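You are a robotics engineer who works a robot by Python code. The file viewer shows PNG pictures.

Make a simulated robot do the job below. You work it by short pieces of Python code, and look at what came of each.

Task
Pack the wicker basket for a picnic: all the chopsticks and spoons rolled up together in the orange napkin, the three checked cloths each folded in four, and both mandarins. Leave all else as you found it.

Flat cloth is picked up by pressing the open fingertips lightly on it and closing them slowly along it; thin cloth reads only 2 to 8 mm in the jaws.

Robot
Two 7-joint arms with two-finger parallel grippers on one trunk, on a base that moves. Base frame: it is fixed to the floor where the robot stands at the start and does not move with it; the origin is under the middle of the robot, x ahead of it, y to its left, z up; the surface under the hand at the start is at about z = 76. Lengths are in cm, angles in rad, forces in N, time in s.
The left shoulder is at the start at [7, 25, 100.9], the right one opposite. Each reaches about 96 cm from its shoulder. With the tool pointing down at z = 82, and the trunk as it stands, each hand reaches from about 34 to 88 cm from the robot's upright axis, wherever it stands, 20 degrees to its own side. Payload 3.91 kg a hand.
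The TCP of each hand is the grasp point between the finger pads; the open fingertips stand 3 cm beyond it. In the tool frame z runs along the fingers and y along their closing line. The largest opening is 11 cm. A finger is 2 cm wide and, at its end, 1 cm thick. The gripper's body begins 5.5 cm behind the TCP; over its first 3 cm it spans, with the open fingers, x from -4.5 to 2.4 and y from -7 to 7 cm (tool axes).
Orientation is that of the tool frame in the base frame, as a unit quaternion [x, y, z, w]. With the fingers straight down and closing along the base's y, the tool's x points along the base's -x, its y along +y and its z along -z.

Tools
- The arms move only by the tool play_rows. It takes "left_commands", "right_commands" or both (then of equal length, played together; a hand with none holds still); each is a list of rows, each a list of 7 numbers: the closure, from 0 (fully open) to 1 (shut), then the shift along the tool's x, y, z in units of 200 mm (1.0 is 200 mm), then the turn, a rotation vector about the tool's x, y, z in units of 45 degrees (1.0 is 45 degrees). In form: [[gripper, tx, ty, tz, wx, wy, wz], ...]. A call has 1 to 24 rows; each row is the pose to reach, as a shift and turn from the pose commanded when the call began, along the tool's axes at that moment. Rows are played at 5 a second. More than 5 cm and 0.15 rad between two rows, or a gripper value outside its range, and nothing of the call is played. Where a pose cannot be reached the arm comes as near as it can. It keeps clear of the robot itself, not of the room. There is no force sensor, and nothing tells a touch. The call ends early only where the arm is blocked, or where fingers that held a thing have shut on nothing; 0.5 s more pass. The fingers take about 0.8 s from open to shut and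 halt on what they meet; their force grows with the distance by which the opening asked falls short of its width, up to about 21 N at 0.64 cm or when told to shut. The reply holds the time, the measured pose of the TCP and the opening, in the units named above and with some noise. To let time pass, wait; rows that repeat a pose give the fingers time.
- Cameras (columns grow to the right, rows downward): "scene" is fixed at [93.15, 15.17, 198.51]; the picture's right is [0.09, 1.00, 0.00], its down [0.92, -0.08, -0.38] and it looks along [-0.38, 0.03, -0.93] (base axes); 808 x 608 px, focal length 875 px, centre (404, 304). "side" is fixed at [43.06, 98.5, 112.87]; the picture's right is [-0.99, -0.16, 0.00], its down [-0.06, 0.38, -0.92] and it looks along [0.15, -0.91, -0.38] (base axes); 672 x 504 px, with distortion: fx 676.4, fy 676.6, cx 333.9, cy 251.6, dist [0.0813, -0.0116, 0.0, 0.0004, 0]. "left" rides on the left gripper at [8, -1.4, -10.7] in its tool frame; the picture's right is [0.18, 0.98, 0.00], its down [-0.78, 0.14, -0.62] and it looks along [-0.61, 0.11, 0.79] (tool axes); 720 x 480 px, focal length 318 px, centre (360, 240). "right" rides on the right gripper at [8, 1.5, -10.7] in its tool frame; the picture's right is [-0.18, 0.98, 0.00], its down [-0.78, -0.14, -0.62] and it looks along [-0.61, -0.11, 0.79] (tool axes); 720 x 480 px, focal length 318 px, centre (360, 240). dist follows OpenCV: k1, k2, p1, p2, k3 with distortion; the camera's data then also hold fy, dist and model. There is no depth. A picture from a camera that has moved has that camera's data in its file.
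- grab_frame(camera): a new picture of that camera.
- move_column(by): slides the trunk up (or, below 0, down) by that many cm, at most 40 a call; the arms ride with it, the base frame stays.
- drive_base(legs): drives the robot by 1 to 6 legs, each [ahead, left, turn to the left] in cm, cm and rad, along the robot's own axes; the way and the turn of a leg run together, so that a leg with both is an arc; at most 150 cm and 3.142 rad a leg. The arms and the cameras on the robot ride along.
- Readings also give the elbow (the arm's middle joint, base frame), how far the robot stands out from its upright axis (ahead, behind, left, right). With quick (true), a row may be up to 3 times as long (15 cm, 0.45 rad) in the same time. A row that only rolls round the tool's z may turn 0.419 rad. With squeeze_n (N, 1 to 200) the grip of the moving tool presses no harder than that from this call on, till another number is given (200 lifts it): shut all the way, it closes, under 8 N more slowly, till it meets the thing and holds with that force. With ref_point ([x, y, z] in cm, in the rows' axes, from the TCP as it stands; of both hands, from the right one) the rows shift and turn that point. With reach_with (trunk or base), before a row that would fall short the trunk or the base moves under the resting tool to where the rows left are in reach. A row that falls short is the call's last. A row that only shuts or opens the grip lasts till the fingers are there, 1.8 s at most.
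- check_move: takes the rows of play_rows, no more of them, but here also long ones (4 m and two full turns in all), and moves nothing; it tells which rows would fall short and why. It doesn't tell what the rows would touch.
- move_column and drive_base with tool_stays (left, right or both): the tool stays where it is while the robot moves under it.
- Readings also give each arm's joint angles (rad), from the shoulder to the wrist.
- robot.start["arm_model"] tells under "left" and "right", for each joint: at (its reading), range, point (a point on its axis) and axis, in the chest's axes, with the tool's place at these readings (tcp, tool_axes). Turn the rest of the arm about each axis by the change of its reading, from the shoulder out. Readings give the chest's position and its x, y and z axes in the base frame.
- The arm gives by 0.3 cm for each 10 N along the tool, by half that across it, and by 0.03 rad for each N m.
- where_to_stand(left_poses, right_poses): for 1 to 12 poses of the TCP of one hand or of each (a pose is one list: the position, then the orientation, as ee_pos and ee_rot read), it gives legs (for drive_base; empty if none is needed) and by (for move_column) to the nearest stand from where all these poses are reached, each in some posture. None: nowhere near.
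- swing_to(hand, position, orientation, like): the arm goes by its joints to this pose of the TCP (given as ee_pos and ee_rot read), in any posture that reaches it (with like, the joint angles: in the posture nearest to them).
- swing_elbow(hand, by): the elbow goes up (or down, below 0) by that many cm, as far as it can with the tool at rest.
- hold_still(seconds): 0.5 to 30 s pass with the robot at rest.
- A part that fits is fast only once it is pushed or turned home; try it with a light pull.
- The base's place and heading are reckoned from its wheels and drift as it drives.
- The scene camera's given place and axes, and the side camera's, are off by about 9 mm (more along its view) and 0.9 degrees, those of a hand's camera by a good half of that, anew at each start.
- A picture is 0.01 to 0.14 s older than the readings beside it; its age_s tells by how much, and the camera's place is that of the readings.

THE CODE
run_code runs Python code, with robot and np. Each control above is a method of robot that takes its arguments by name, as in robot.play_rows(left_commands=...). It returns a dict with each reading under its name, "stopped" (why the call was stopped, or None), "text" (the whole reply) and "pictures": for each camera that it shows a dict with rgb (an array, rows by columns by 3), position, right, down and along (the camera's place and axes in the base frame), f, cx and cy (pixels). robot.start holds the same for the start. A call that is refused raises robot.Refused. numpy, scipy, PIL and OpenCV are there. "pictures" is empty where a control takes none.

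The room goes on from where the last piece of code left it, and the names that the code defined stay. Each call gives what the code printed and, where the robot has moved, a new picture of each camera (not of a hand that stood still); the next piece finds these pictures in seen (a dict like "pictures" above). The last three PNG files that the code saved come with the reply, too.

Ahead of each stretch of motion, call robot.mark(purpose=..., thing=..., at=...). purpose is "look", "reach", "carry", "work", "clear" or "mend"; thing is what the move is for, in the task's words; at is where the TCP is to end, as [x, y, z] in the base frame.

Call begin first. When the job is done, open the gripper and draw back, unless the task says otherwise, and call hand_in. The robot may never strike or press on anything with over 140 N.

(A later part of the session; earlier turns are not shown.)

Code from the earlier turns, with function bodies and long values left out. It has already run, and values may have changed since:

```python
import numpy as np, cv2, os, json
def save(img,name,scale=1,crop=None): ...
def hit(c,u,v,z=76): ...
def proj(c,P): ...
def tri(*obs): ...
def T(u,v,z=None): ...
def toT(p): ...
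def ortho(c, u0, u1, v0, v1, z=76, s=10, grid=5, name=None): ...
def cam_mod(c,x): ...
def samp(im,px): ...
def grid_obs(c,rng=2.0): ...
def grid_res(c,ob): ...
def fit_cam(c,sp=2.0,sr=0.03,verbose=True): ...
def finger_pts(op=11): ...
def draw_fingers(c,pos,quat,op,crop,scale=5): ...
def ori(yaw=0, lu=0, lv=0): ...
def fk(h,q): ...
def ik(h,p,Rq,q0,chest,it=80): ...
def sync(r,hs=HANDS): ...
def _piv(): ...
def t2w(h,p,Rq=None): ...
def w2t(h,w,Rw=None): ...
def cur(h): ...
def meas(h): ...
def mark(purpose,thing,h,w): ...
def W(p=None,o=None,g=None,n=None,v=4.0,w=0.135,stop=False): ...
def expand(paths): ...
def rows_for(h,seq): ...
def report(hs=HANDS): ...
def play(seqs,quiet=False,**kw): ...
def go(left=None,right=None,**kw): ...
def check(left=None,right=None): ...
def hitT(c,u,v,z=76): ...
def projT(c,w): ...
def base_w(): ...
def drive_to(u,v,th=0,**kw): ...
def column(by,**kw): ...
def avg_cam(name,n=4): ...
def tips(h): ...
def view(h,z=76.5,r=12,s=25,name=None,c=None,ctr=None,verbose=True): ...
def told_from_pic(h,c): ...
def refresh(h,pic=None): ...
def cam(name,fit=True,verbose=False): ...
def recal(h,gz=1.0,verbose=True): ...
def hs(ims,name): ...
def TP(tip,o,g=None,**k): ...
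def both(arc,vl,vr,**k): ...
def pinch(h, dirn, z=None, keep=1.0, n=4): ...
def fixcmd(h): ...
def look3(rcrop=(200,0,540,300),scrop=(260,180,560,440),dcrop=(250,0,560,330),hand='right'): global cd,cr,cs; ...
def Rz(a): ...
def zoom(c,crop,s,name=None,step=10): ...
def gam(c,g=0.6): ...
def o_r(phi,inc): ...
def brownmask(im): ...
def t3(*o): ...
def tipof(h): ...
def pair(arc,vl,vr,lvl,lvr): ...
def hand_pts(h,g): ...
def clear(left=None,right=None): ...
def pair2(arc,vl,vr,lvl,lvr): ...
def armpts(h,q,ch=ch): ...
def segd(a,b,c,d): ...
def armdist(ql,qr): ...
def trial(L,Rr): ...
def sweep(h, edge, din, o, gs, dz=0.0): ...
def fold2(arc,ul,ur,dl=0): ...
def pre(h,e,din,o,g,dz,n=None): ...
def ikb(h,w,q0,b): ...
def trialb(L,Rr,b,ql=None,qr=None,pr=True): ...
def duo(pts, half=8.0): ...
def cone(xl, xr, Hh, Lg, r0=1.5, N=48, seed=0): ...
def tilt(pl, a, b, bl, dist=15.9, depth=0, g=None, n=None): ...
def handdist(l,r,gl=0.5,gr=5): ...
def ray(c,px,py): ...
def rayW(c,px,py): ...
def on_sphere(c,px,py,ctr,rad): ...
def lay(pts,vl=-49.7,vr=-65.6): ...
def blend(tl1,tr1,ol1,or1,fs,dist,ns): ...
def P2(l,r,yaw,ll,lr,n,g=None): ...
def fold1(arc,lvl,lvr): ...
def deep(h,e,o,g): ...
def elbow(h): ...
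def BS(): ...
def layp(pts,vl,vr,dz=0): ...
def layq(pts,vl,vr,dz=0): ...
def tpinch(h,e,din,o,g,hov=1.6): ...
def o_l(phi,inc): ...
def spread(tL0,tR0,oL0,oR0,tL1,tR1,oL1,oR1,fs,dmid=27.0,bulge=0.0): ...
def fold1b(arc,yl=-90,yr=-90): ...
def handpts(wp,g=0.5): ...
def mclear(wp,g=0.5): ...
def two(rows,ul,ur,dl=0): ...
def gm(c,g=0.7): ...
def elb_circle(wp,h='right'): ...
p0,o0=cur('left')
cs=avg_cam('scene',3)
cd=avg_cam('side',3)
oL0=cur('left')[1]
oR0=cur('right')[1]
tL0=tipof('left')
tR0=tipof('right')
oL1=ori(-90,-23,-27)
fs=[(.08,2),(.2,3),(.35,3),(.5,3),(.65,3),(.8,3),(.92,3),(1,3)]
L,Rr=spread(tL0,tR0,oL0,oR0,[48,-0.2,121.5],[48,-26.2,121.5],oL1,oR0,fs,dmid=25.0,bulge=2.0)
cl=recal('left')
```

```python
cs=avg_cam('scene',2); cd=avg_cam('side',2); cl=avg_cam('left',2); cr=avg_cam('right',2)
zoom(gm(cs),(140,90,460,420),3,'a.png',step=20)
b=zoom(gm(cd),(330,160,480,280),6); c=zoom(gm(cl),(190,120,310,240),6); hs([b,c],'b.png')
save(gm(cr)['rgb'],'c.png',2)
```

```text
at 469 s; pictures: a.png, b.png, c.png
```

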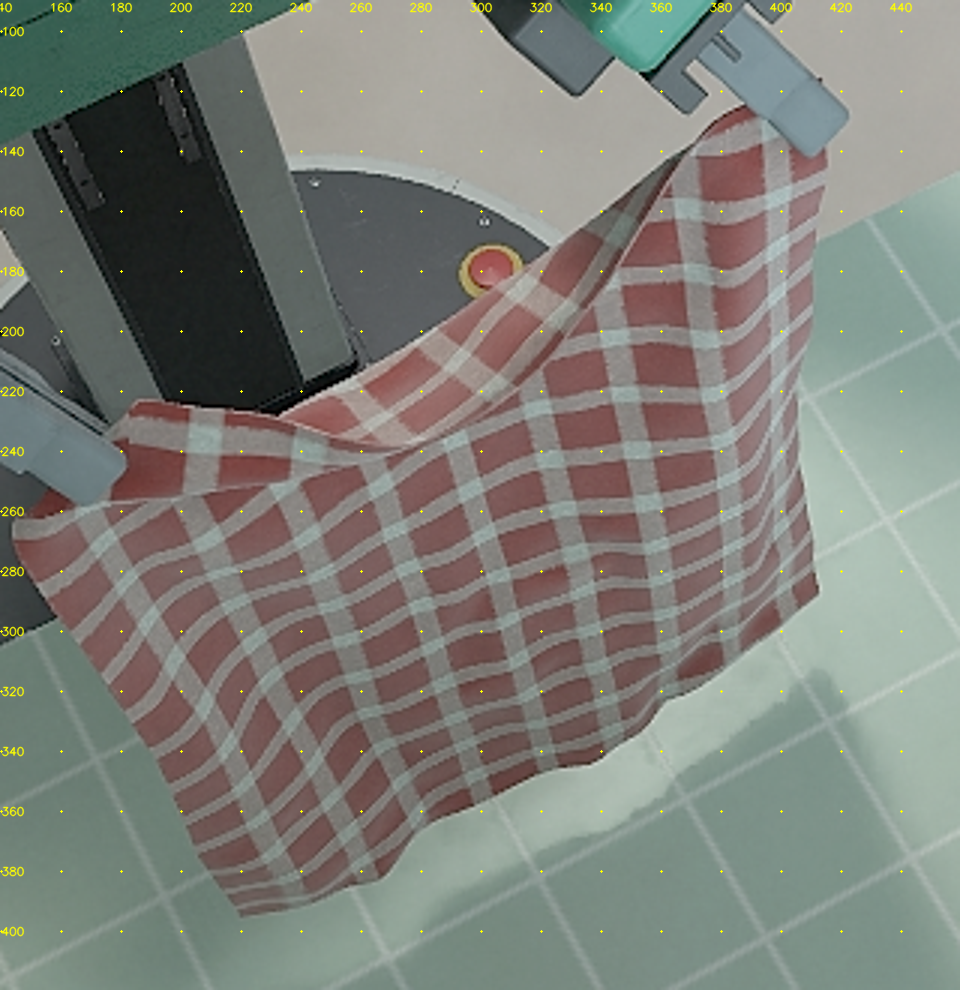

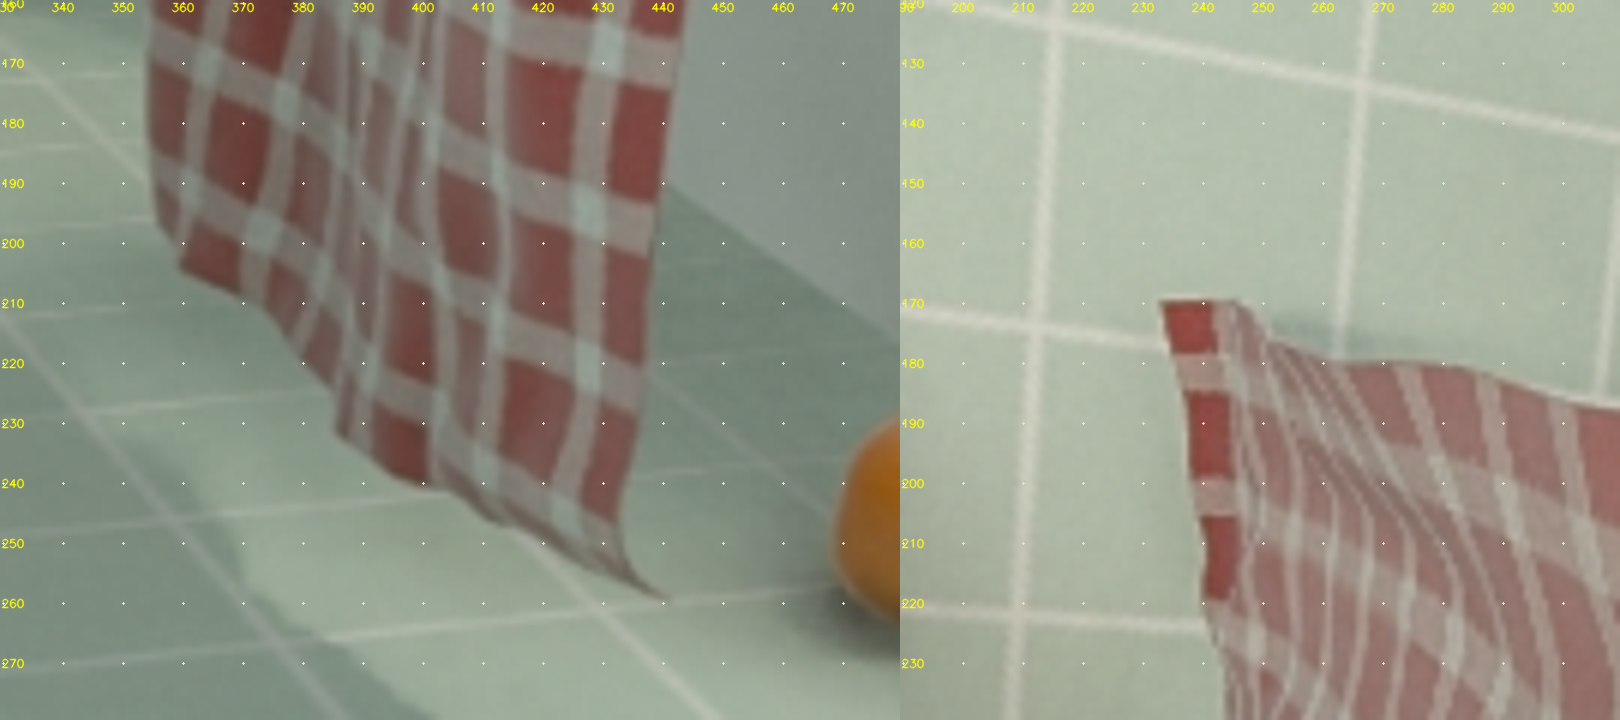

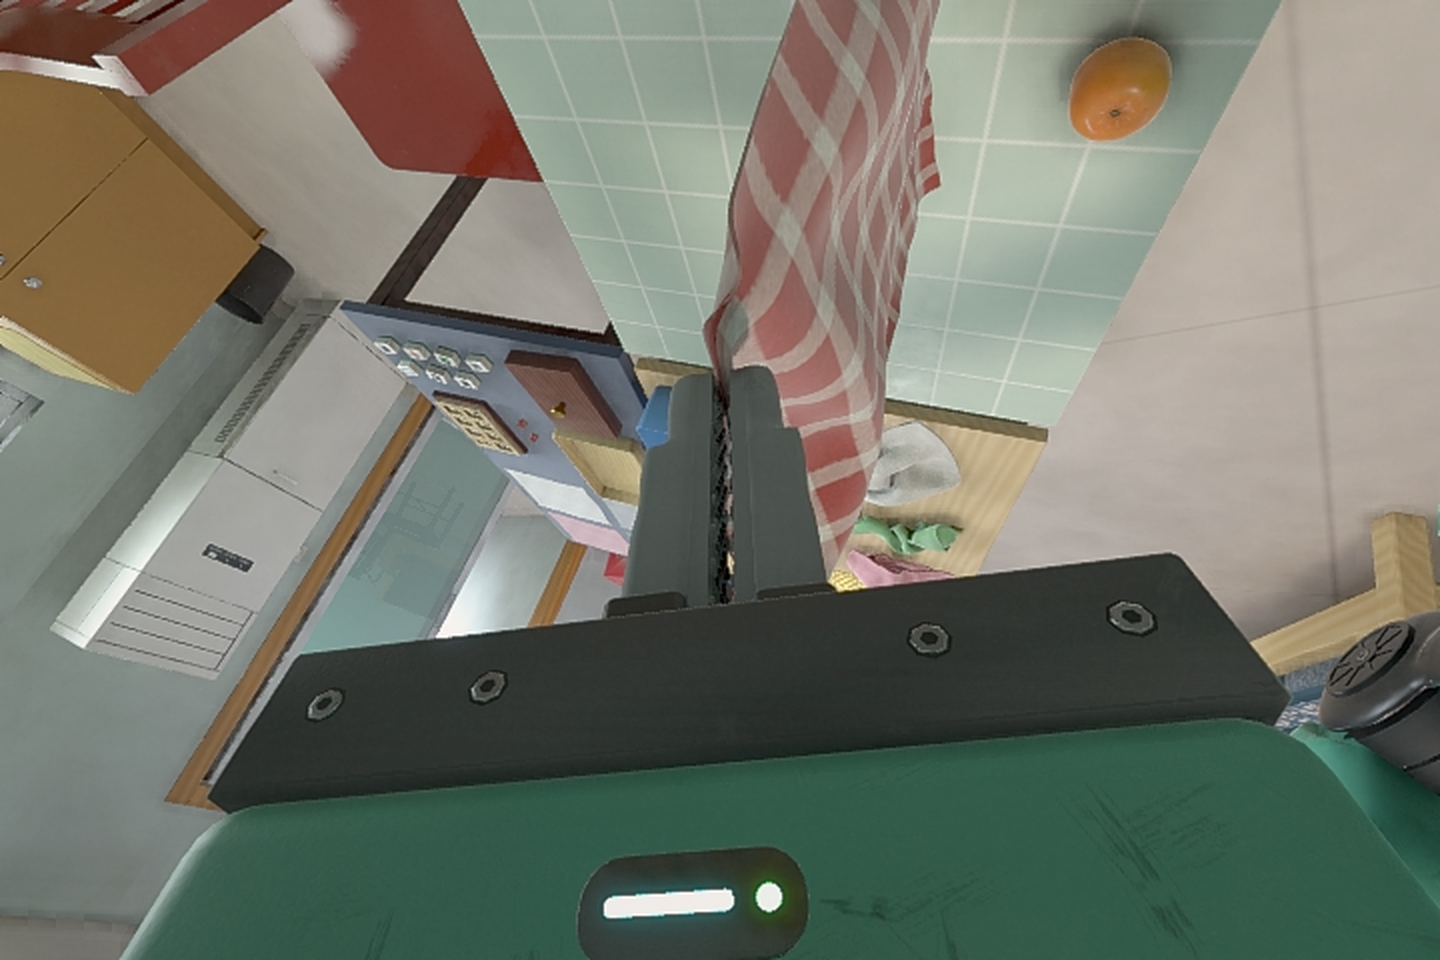

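```python
print('BL',t3((cs,413,286.5),(cd,441.5,259.5),(cl,232.7,169.5),(cr,470.5,92)))
for px in [(359,203.5),(356,198)]: print('BR',t3((cs,220,395),(cd,*px)))
print('m',t3((cs,266,382.5),(cd,371,210)),t3((cs,340,342.5),(cd,386,232)))
print('tips',tipof('left'),tipof('right'))
for h,px in (('left',(413,115.5)),('right',(145,264)),('right',(185,223))):
    w,o=meas(h); n=o.apply([0,1,0]); o_,d_=rayW(cs,*px); t=((w-o_)@n)/(d_@n); p=o_+t*d_; print(h,p,o.inv().apply(p-w))
```

```text
BL (array([47.1 ,  0.03, 80.24]), [0.8, 0.28, 0.39, 0.37])
BR (array([ 47.97, -31.16,  78.27]), [0.12, 0.12])
BR (array([ 48.45, -31.11,  79.33]), [0.21, 0.21])
m (array([ 48.95, -24.47,  79.09]), [0.73, 0.73]) (array([ 49.91, -12.74,  79.92]), [0.02, 0.02])
tips [ 48.18   0.28 122.36] [ 47.7  -26.72 121.71]
left [ 47.71   0.57 123.84] [ 1.18 -0.    1.73]
right [ 48.   -29.63 121.15] [ 3.04 -0.    2.28]
right [ 47.11 -24.41 123.29] [-2.67  0.    2.29]
at 469 s; pictures: none, as the robot has not moved
```

```python
pts=[(44.8,120.8,-26,3,28.2,-30),(46.4,118.4,-26,2,28.8,-34),(49.3,116.0,-25,2,29.1,-35),(54,111.8,-24,3,29.3,-35),(60,105.7,-23,3,29.4,-35),(65.5,99.5,-22,3,29.5,-35),(67.7,95.6,-22,3,29.6,-35)]
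vc=-13.7
arc=[(u,vc+s/2,z,u,vc-s/2,z+0.45,lu,-27,lvr,n) for u,z,lu,n,s,lvr in pts]
L,Rr=fold1b(arc,-90,90)
trialb(L,Rr,BS()); clear(L,Rr); print([round(float(handdist(l,r_,0.5,0.5)),1) for l,r_ in zip(L,Rr)])
check(L,Rr)
```

```text
[ 44.  -1. 123.] eL 0.0 eR 0.0 d 25.5 q2,q4 L [0.54 2.13] R [0.9  2.24] elb [ 28.  26. 142.] [ 34. -73. 124.]
   [ 45.  -1. 121.] eL 0.0 eR 0.0 d 26.7 q2,q4 L [0.55 2.14] R [0.95 2.26] elb [ 30.  27. 141.] [ 33. -74. 121.]
   [ 48.  -1. 118.] eL 0.0 eR 0.0 d 27.2 q2,q4 L [0.54 2.11] R [0.96 2.22] elb [ 32.  26. 140.] [ 34. -74. 118.]
   [ 53.  -0. 114.] eL 0.0 eR 0.0 d 27.4 q2,q4 L [0.52 2.04] R [0.94 2.14] elb [ 35.  26. 137.] [ 35. -74. 116.]
   [ 59.  -0. 108.] eL 0.0 eR 0.0 d 27.4 q2,q4 L [0.49 1.92] R [0.89 2.02] elb [ 39.  25. 132.] [ 37. -72. 112.]
   [ 64.  -0. 102.] eL 0.0 eR 0.0 d 27.5 q2,q4 L [0.46 1.77] R [0.82 1.86] elb [ 43.  24. 126.] [ 38. -70. 107.]
   [67. -0. 98.] eL 0.0 eR 0.0 d 27.6 q2,q4 L [0.45 1.7 ] R [0.79 1.79] elb [ 44.  23. 123.] [ 38. -69. 105.]
left tips over table 18.8 body 23.1 mandarin 26.3 basket 37.3
right tips over table 19.1 body 22.7 mandarin 16.1 basket 11.3
[15.4, 16.5, 16.9, 17.1, 17.2, 17.3, 17.3]
19 rows: every row is in reach
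at 469 s; pictures: scene, side
```

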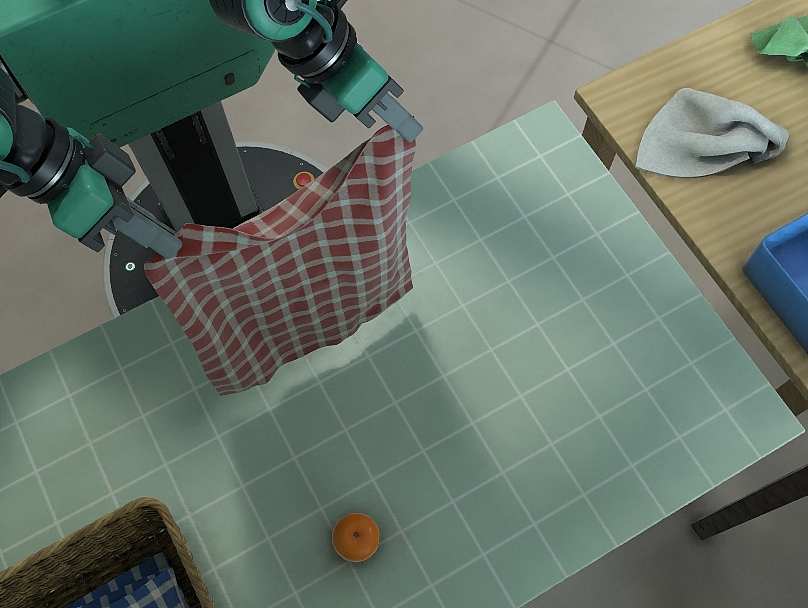

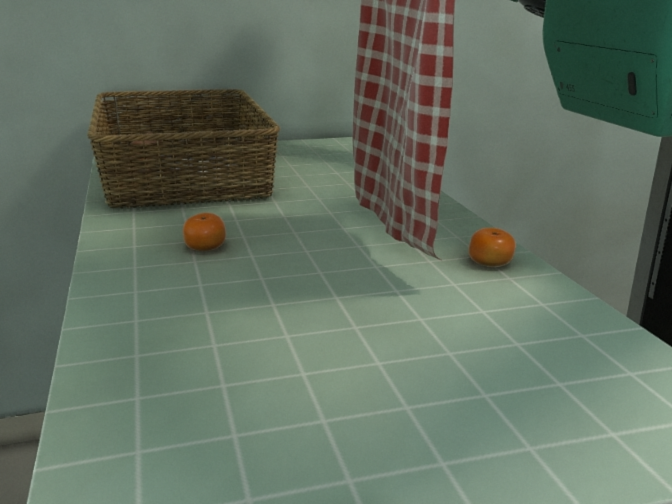

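```python
pts=[(44.8,120.8,-26,3,28.2,-30),(46.4,118.4,-26,2,28.7,-34),(49.3,116.0,-25,2,28.9,-35),(54,111.8,-24,3,29.0,-35),(60,105.7,-23,3,29.1,-35),(65.5,99.5,-22,3,29.2,-35),(67.7,95.6,-22,3,29.2,-35)]
arc=[(u,vc+s/2,z,u,vc-s/2,z+0.45,lu,-27,lvr,n) for u,z,lu,n,s,lvr in pts]
L,Rr=fold1b(arc,-90,90)
mark('work','red checked cloth','left',L[-1]['p'])
r=go(L,Rr)
cl=recal('left'); cr=recal('right')
print(tipof('left'),tipof('right'),elbow('right'))
cs=avg_cam('scene',2); cd=avg_cam('side',2)
ortho(cs,36,76,-38,10,z=76.1,s=22,grid=2,name='a.png')
zoom(cd,(180,90,500,330),4,'b.png',step=20)
```

```text
t 473.5 rows 19
left at [66.85 -0.49 97.96] err [ 0.15 -0.03 -0.12] rot err 0.003 open 0.2 q [ 2.04  0.34 -2.18  1.7   1.46 -1.44 -0.21]
right at [ 66.99 -30.02  98.17] err [ 0.21 -0.   -0.16] rot err 0.001 open 0.26 q [ 1.41  0.81 -1.37  1.8   1.55 -0.97 -0.74]
n 105 med 0.05 dpos(T) [ 0.19 -0.02 -0.48] drot deg [-0.12  0.33 -0.26]
left tcp by grid [66.97 -0.69 97.45] minus believed [ 0.12 -0.07 -0.51]
n 264 med 0.04 dpos(T) [ 0.03 -0.14 -0.61] drot deg [-0.59 -0.64 -0.55]
right tcp by grid [ 67.15 -30.06  97.55] minus believed [ 0.19 -0.2  -0.72]
[67.82  0.83 95.09] [ 67.89 -28.5   95.33] [ 38.56 -70.42 108.52]
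at 474 s; pictures: scene, right, left, side, a.png, b.png
```

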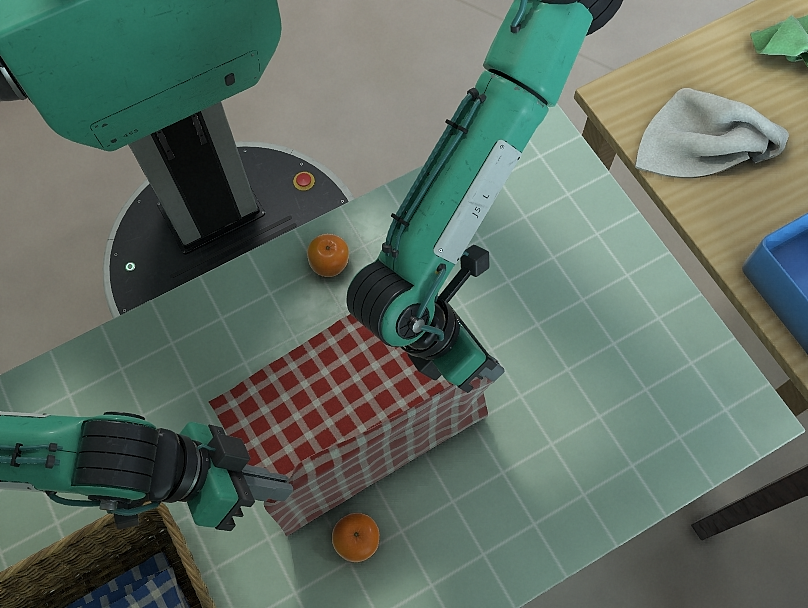

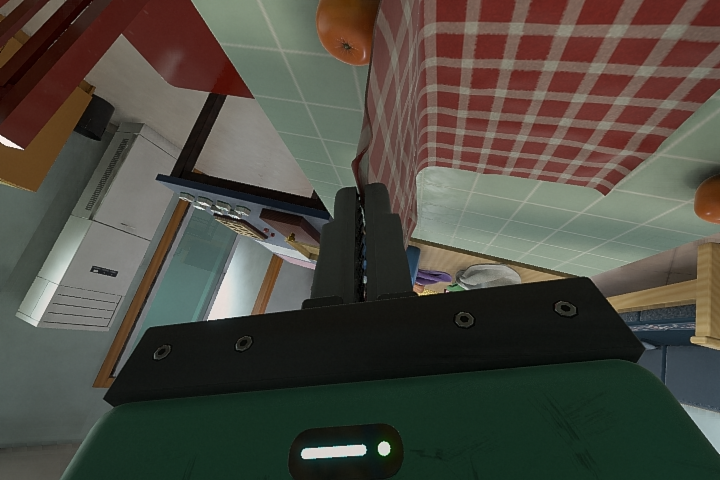

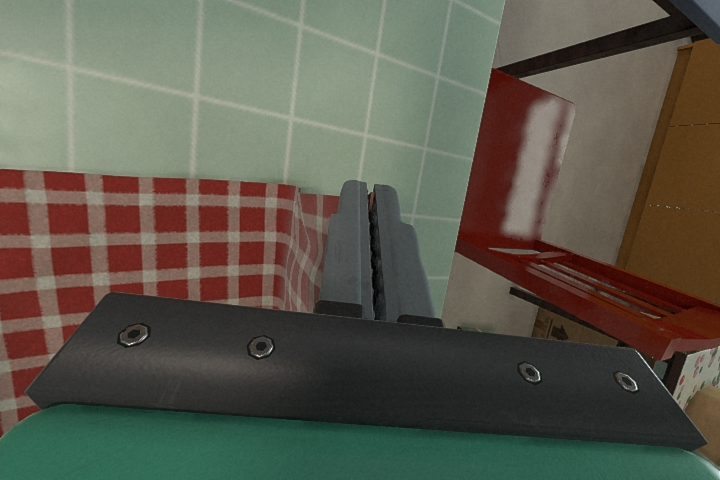

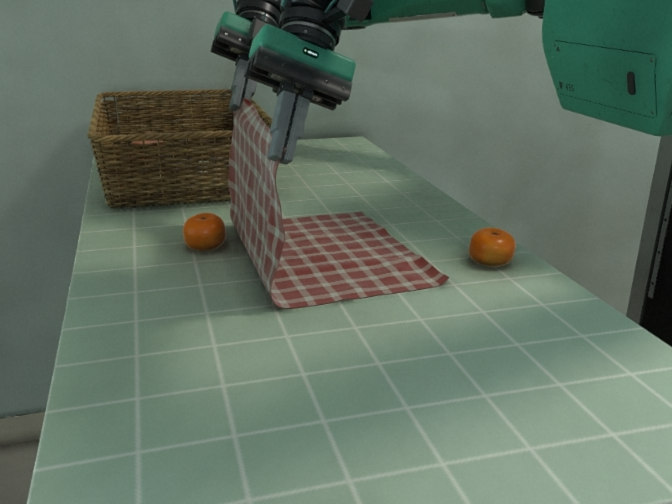

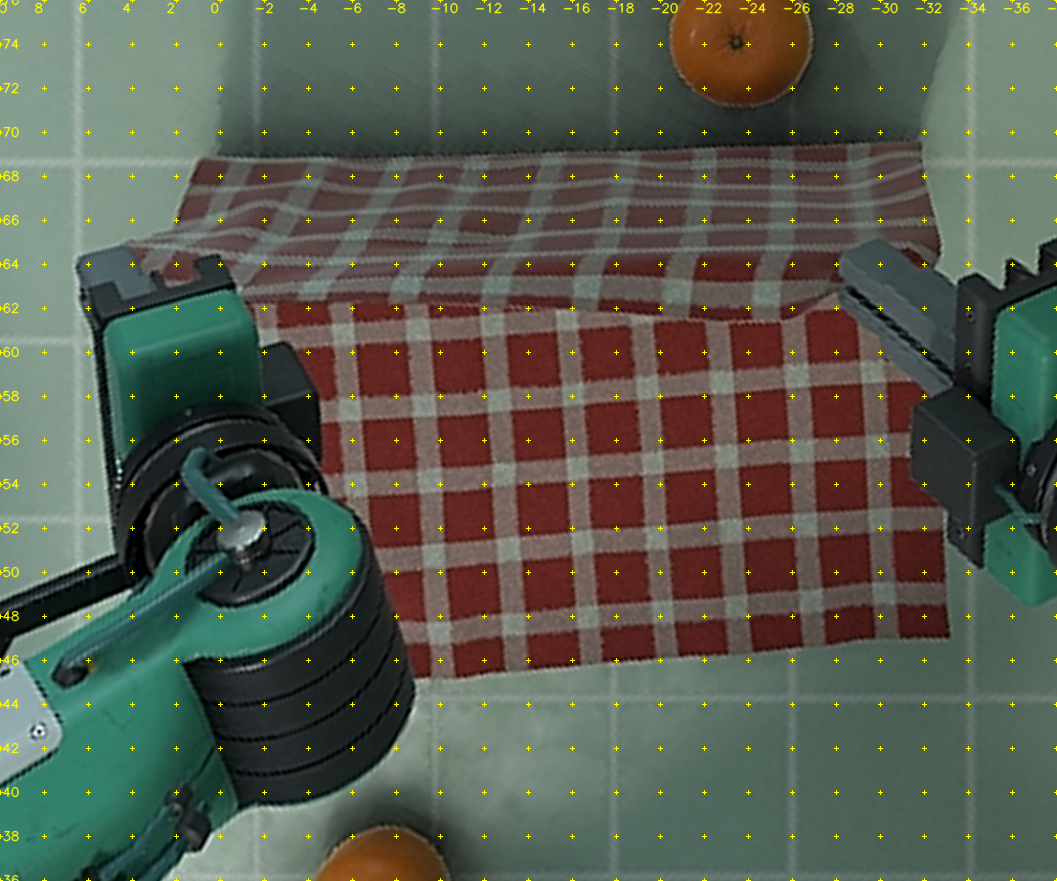

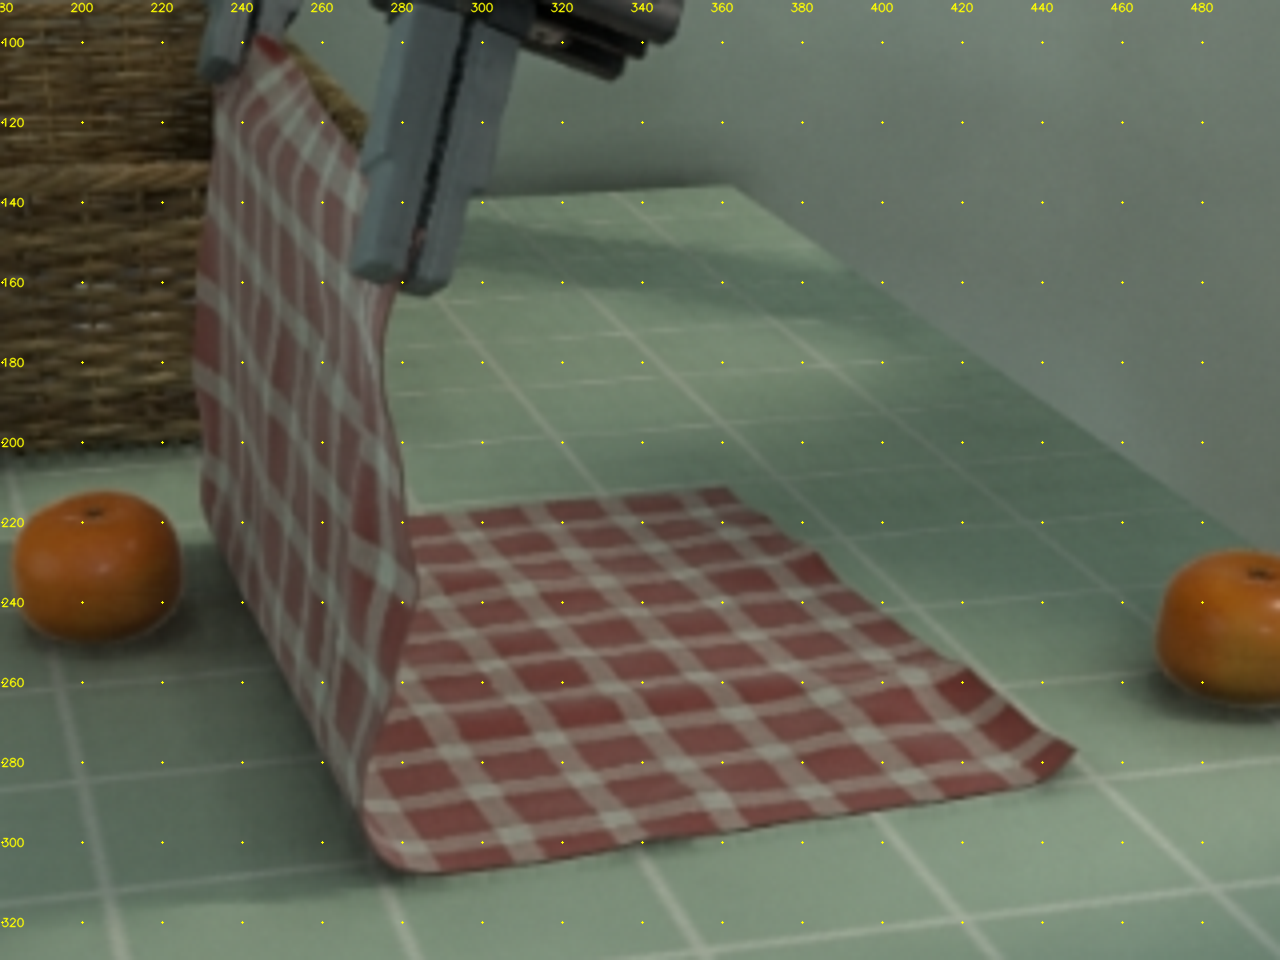

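```python
print(hitT(cd,361,211,76.1),hitT(cd,438,285.5,76.1),t3((cd,448.5,276),(cr,606,195)))
sk=3.8; ax=np.array([np.cos(np.radians(sk)),np.sin(np.radians(sk))])
eLf=np.array([44.9,-2.05]); eRt=np.array([47.0,-31.25])
pts=[(20.2,95.0,-23,-27,-35,2,0.5),(15.8,91.3,-25,-26,-35,2,1),(10.9,86.3,-28,-23,-34,3,1),(6.6,81.7,-30,-18,-32,2,1),(4.6,79.4,-30,-15,-30,1,1),(3.55,78.2,-30,-14,-30,2,1)]
L=[];Rr=[]
tl0=tipof('left'); tr0=tipof('right')
for s,z,lu,lvl,lvr,n,f in pts:
    pl=eLf+ax*s; pr=eRt+ax*(s+0.1)
    if f<1: pl=pl*[1,0]+[0,0.5*(pl[1]+tl0[1])]+[0.3,0]; pr=pr*[1,0]+[0,0.5*(pr[1]+tr0[1])]-[0.3,0]
    L.append(TP([*pl,z],Rz(sk*f)*ori(-90,lu,lvl),n=n)); Rr.append(TP([*pr,z+0.15],Rz(sk*f)*ori(90,lu,lvr),n=n)); print(pl.round(1),pr.round(1),np.linalg.norm(pl-pr).round(2))
trialb(L,Rr,BS()); clear(L,Rr); print([mclear(l,2.4) for l in L])
check(L,Rr)
```

```text
[ 46.98 -33.33  76.1 ] [46.52 -1.59 76.1 ] (array([45.  , -1.85, 77.18]), [0.02, 0.02])
[65.4  0.1] [ 67.  -29.2] 29.3
[60.7 -1. ] [ 62.9 -30.2] 29.28
[55.8 -1.3] [ 58.  -30.5] 29.28
[51.5 -1.6] [ 53.7 -30.8] 29.28
[49.5 -1.7] [ 51.7 -30.9] 29.28
[48.4 -1.8] [ 50.6 -31. ] 29.28
   [64. -1. 97.] eL 0.0 eR 0.0 d 27.6 q2,q4 L [0.43 1.77] R [0.82 1.81] elb [ 44.  23. 124.] [ 38. -71. 105.]
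   [60. -2. 94.] eL 0.0 eR 0.0 d 27.9 q2,q4 L [0.43 1.91] R [0.9  1.95] elb [ 45.  22. 122.] [ 34. -73. 102.]
   [55. -3. 89.] eL 0.0 eR 0.0 d 28.8 q2,q4 L [0.45 2.08] R [0.97 2.1 ] elb [ 45.  23. 119.] [ 30. -75. 100.]
   [50. -3. 84.] eL 0.0 eR 0.0 d 30.3 q2,q4 L [0.5 2.2] R [1.01 2.21] elb [ 45.  25. 113.] [ 27. -75.  97.]
   [48. -3. 82.] eL 0.0 eR 0.0 d 30.9 q2,q4 L [0.54 2.25] R [1.   2.24] elb [ 44.  27. 110.] [ 26. -75.  96.]
   [47. -3. 81.] eL 0.0 eR 0.0 d 31.2 q2,q4 L [0.56 2.26] R [1.   2.25] elb [ 43.  27. 108.] [ 25. -75.  95.]
left tips over table 1.5 body 5.4 mandarin 1.6 basket 32.7
right tips over table 1.4 body 4.3 mandarin 15.0 basket 3.9
[[26.1, 26.4], [20.2, 24.9], [12.9, 24.1], [6.4, 25.1], [3.4, 25.9], [1.8, 26.4]]
12 rows: every row is in reach
at 474 s; pictures: scene, side
```

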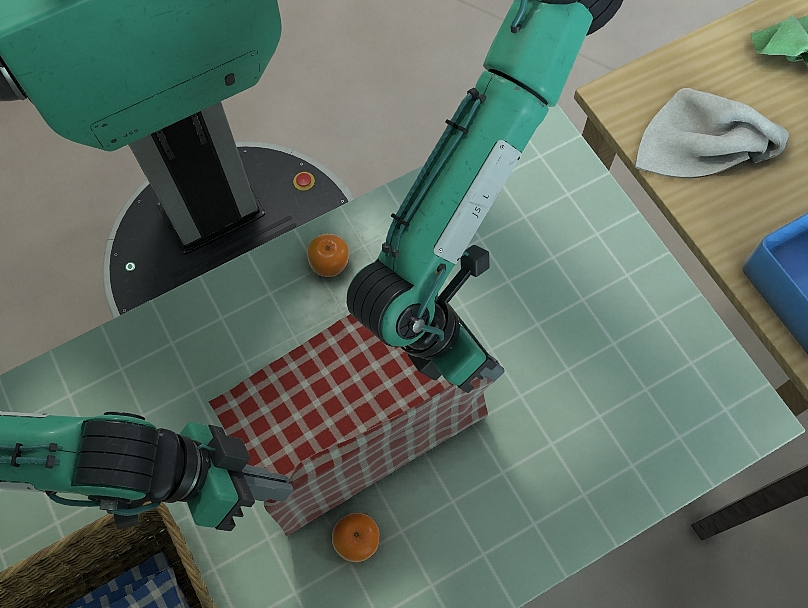

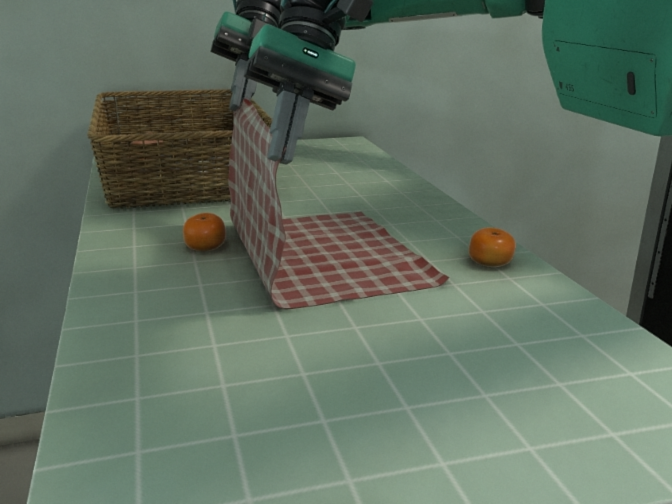

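```python
pts=[(20.2,95.0,-23,-27,-32,2,0.5),(15.8,91.3,-25,-25,-29,3,1),(10.9,86.3,-27,-20,-28,3,1),(6.6,81.7,-27,-14,-28,3,1),(4.6,79.4,-27,-11,-28,2,1),(3.55,78.2,-27,-10,-28,1,1)]
eLf=np.array([44.7,-2.15]); eRt=np.array([47.0,-31.35])
L=[];Rr=[]
for s,z,lu,lvl,lvr,n,f in pts:
    pl=eLf+ax*s; pr=eRt+ax*(s+0.1)
    if f<1: pl=pl*[1,0]+[0,0.5*(pl[1]+tl0[1])]+[0.3,0]; pr=pr*[1,0]+[0,0.5*(pr[1]+tr0[1])]-[0.3,0]
    L.append(TP([*pl,z],Rz(sk*f)*ori(-90,lu,lvl),n=n)); Rr.append(TP([*pr,z+0.15],Rz(sk*f)*ori(90,lu,lvr),n=n))
clear(L,Rr); print([mclear(l,2.4) for l in L])
mark('work','red checked cloth','left',L[-1]['p'])
r=go(L,Rr)
cl=recal('left'); cr=recal('right')
print(tipof('left'),tipof('right'),elbow('right'))
cs=avg_cam('scene',2); cd=avg_cam('side',2)
ortho(cs,36,76,-38,10,z=76.5,s=22,grid=2,name='a.png')
zoom(cd,(220,130,540,350),4,'b.png',step=20)
```

```text
left tips over table 1.6 body 6.2 mandarin 2.0 basket 33.4
right tips over table 1.5 body 4.9 mandarin 15.1 basket 5.2
[[25.9, 26.4], [20.1, 25.1], [13.0, 24.6], [6.9, 25.4], [3.9, 26.2], [2.3, 26.7]]
t 477.4 rows 14
left at [47.06 -2.5  80.77] err [ 0.13  0.02 -0.07] rot err 0.005 open 0.2 q [ 1.7   0.47 -2.22  2.28  0.88 -1.41  0.51]
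right at [ 49.64 -32.62  80.62] err [ 0.11 -0.03 -0.09] rot err 0.005 open 0.26 q [ 1.07  1.03 -1.55  2.25  0.83 -0.8  -0.36]
n 117 med 0.42 dpos(T) [-0.42  0.   -0.3 ] drot deg [ 0.23  0.1  -0.25]
left tcp by grid [46.6  -2.63 80.46] minus believed [-0.46  0.01 -0.34]
n 75 med 0.1 dpos(T) [-0.41  0.16 -0.15] drot deg [-0.53 -0.89 -0.37]
right tcp by grid [ 49.34 -32.36  80.5 ] minus believed [-0.26  0.1  -0.23]
[47.78 -1.91 77.86] [ 50.39 -31.01  78.12] [ 29.24 -76.03 101.99]
at 477 s; pictures: scene, right, left, side, a.png, b.png
```

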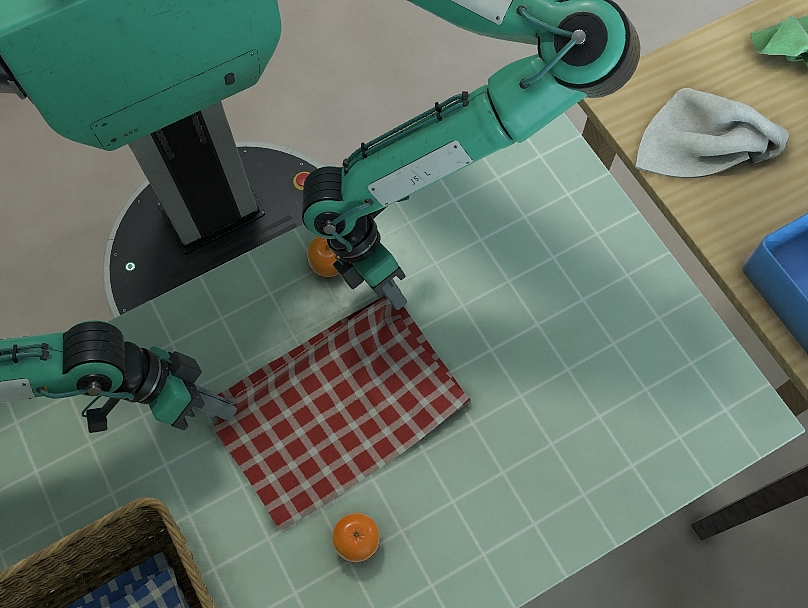

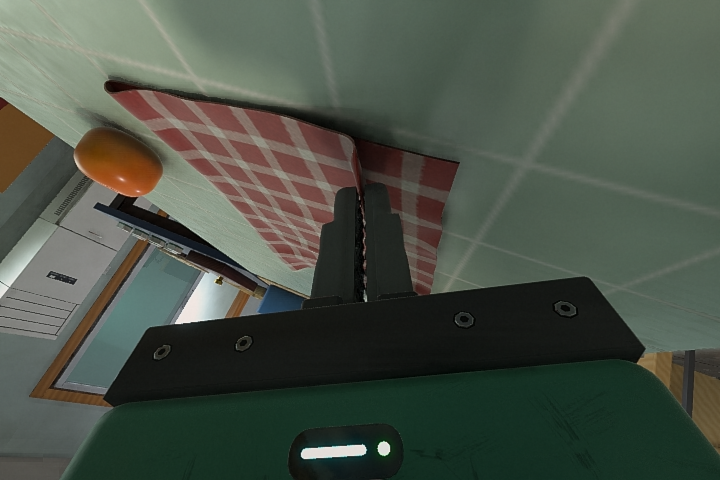

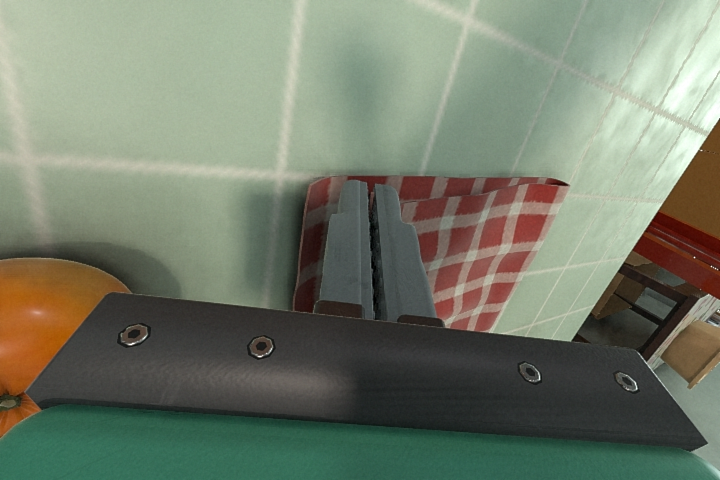

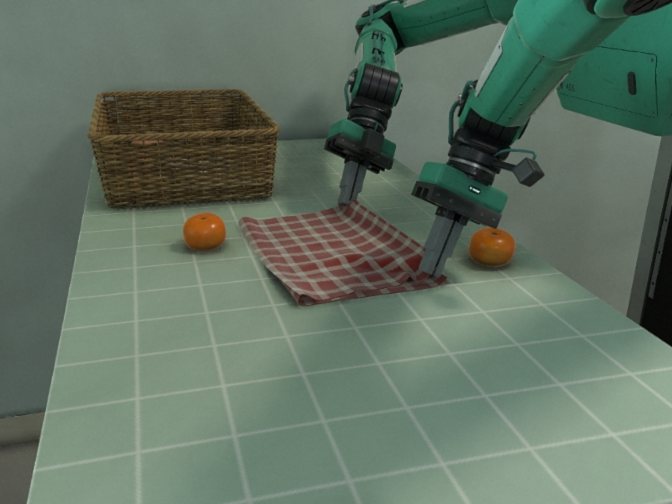

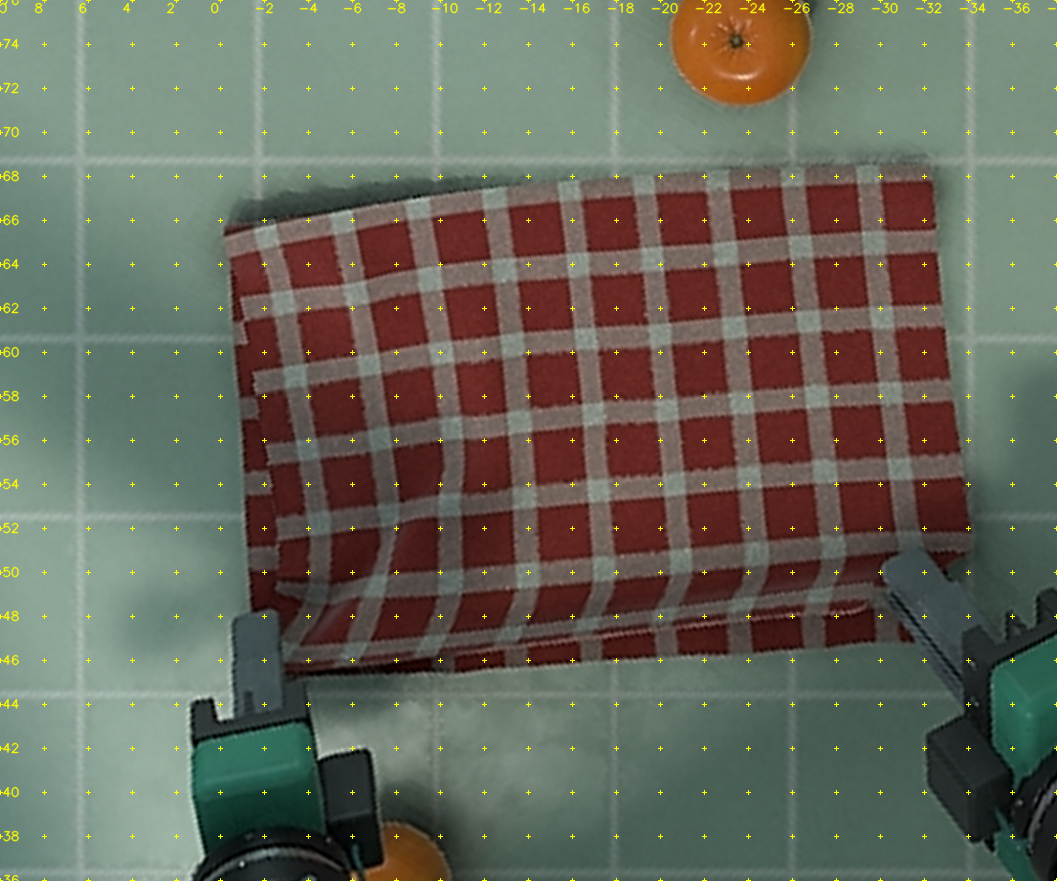

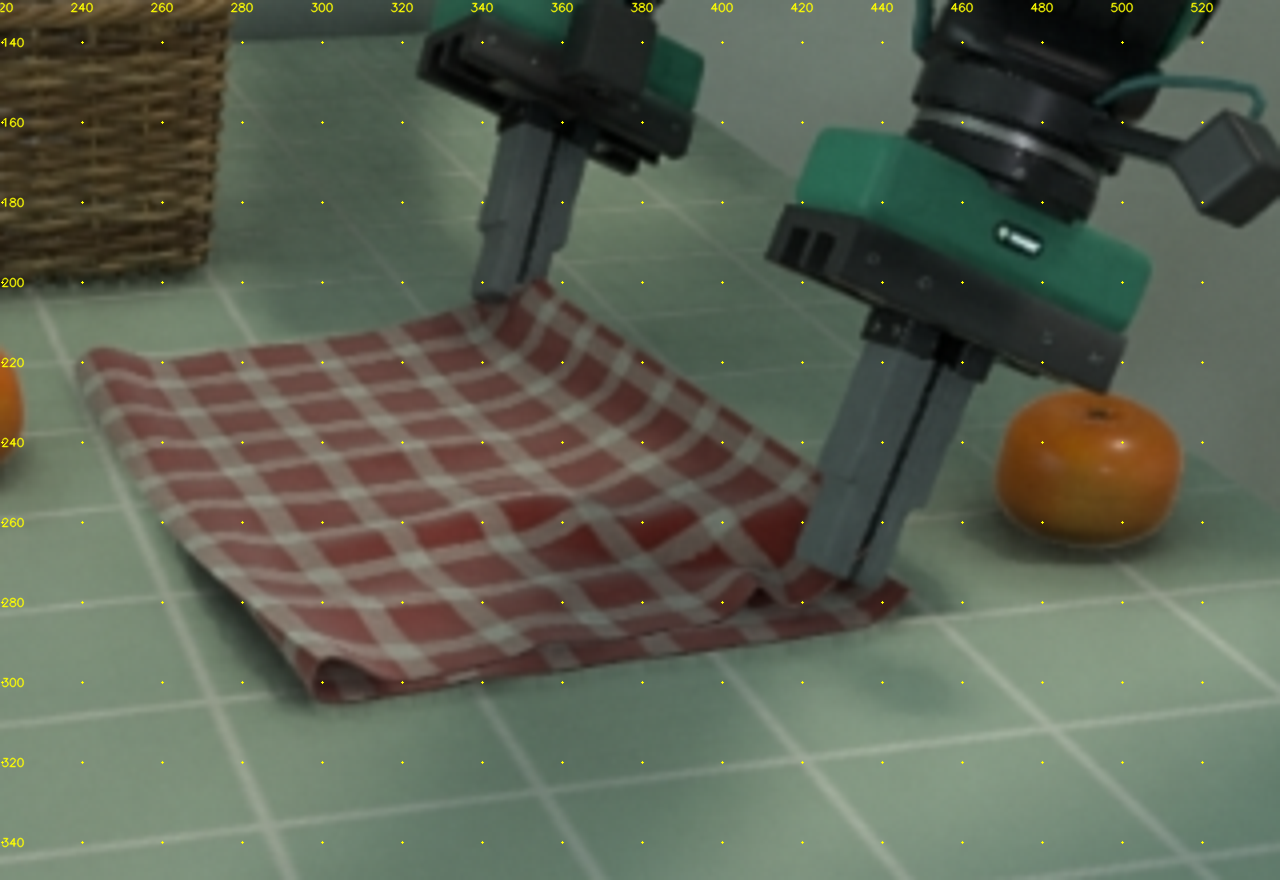

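```python
tl,ol=tipof('left'),cur('left')[1]; tr,orr=tipof('right'),cur('right')[1]
Rs=Rz(sk); lat=(-ax[1],ax[0])
oLp=Rs*ori(-180,0,-4.5); oRp=Rs*ori(0,0,-4.5)
eL=np.array([65.5,-29.4,76.1]); eR=np.array([50.0,-30.5,76.1])
d=np.array([-0.3,1.0,0.05])
L=[TP(tl+d,ol,n=2),TP(tl+d+[0,0,0.1],ol,2.4,n=2),TP(tl+d+[-0.9,0,3.0],Rs*ori(-90,-21,-6),2.6,n=2),TP([50.5,-5,85.5],Rs*ori(-112,-8,-2),3.0,n=3),TP([59.5,-16.5,86],Rs*ori(-150,0,-2),3.55,n=5)]+sweep('left',eL,lat,oLp,[(3.7,5)],3.5)
Rr=[TP(tr+d,orr,n=2),TP(tr+d+[0,0,0.1],orr,2.4,n=2),TP(tr+d+[-0.9,-1.0,2.9],Rs*ori(88,-21,-23),2.6,n=2),TP([48.5,-32,84.5],Rs*ori(68,-11,-15),3.0,n=3),TP([49,-32.5,84],Rs*ori(30,-3,-8),3.55,n=5)]+sweep('right',eR,lat,oRp,[(3.7,5)],3.5)
trialb(L,Rr,BS()); clear(L,Rr); print([round(float(handdist(l,r_,3,3)),1) for l,r_ in zip(L,Rr)]); print([mclear(l,3) for l in L])
check(L,Rr)
```

```text
[46. -2. 81.] eL 0.0 eR 0.0 d 31.9 q2,q4 L [0.66 2.29] R [1.   2.25] elb [ 41.  31. 106.] [ 28. -75.  98.]
   [46. -2. 81.] eL 0.0 eR 0.0 d 31.9 q2,q4 L [0.66 2.3 ] R [0.98 2.25] elb [ 40.  31. 106.] [ 27. -75.  96.]
   [46. -1. 84.] eL 0.0 eR 0.0 d 33.0 q2,q4 L [0.73 2.33] R [0.97 2.29] elb [ 39.  33. 108.] [ 29. -75.  98.]
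   [50. -5. 88.] eL 0.0 eR 0.0 d 29.4 q2,q4 L [0.65 2.12] R [0.93 2.26] elb [ 42.  30. 113.] [ 34. -73. 104.]
   [ 60. -17.  89.] eL 0.0 eR 0.0 d 20.4 q2,q4 L [0.3 1.6] R [0.84 2.16] elb [ 47.  17. 113.] [ 37. -71. 107.]
   [ 66. -31.  82.] eL 0.0 eR 0.0 d 14.0 q2,q4 L [-0.17  0.93] R [0.78 2.05] elb [ 47.  -1. 106.] [ 39. -69. 105.]
left tips over table 0.9 body 5.9 mandarin 1.5 basket 4.5
right tips over table 0.9 body 4.7 mandarin 20.1 basket 6.7
[22.2, 22.2, 23.7, 19.6, 10.4, 4.1]
[[1.6, 27.7], [1.7, 27.7], [5.4, 29.2], [11.4, 25.3], [21.3, 13.0], [29.7, 6.4]]
21 rows: every row is in reach
at 477 s; pictures: scene, side
```

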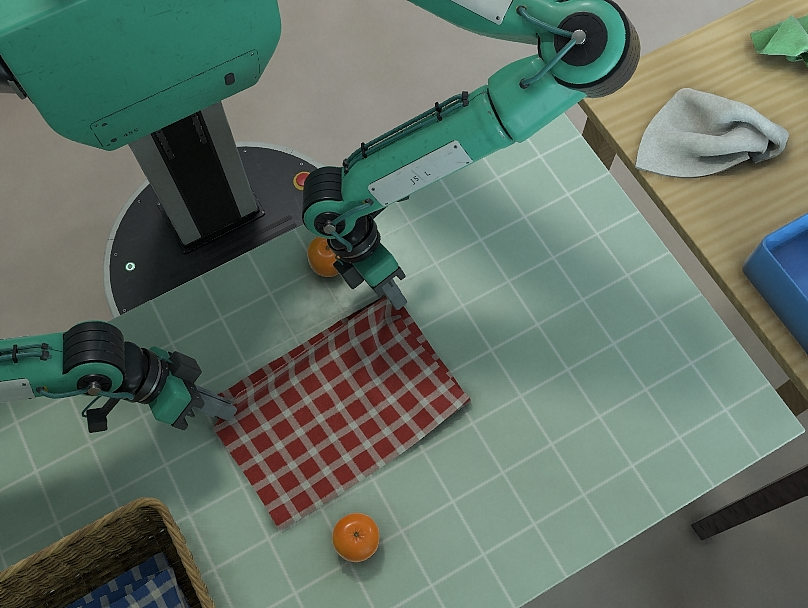

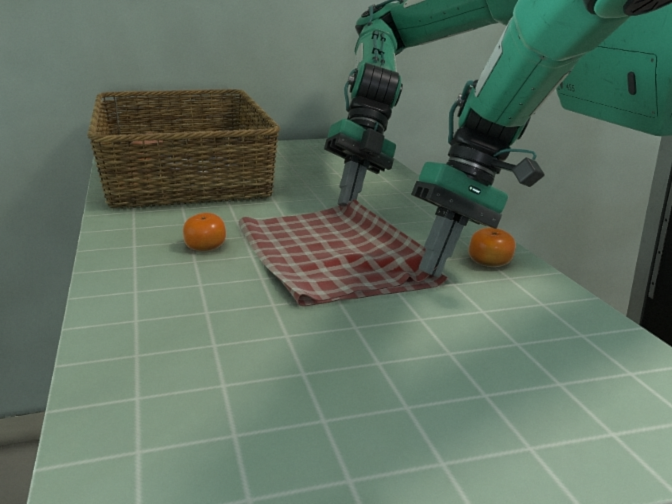

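```python
d=np.array([0.0,1.0,0.05])
L[:3]=[TP(tl+d,ol,n=2),TP(tl+d+[0,0,0.1],ol,2.4,n=2),TP(tl+d+[-1.1,0,3.0],Rs*ori(-90,-21,-6),2.6,n=2)]
Rr[:3]=[TP(tr+d,orr,n=2),TP(tr+d+[0,0,0.1],orr,2.4,n=2),TP(tr+d+[-1.1,-1.0,2.9],Rs*ori(88,-21,-23),2.6,n=2)]
mark('reach','red checked cloth','left',L[-1]['p'])
r=go(L,Rr)
cl=recal('left'); cr=recal('right')
print(tipof('left'),tipof('right'),elbow('right'))
cs=avg_cam('scene',2); cd=avg_cam('side',2)
a=view('left',z=76.3,r=9,s=36,c=cl); b=view('right',z=76.3,r=9,s=36,c=cr); hs([a,b],'a.png')
zoom(cd,(220,130,540,350),4,'b.png',step=20)
ortho(cs,36,76,-38,10,z=76.3,s=22,grid=2,name='c.png')
```

```text
t 482.7 rows 21
left at [ 65.78 -31.45  82.39] err [ 0.15  0.03 -0.06] rot err 0.003 open 3.6 q [ 1.57 -0.21 -1.94  0.92  1.76 -1.35 -1.97]
right at [ 50.29 -32.6   82.31] err [ 0.15 -0.02 -0.13] rot err 0.002 open 3.73 q [ 1.22  0.77 -1.46  2.07  1.3  -1.49  1.23]
n 15 med 0.12 dpos(T) [ 0.22 -0.59 -0.21] drot deg [-0.06 -0.07 -0.13]
left tcp by grid [ 65.9  -32.17  82.18] minus believed [ 0.23 -0.58 -0.22]
n 59 med 0.08 dpos(T) [0.04 0.39 0.13] drot deg [-0.22 -0.07 -0.19]
right tcp by grid [ 50.36 -32.25  82.49] minus believed [0.06 0.32 0.14]
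[ 65.85 -31.82  79.24] [ 50.18 -32.02  79.59] [ 38.11 -68.68 102.43]
at 483 s; pictures: scene, right, left, side, a.png, b.png, c.png
```

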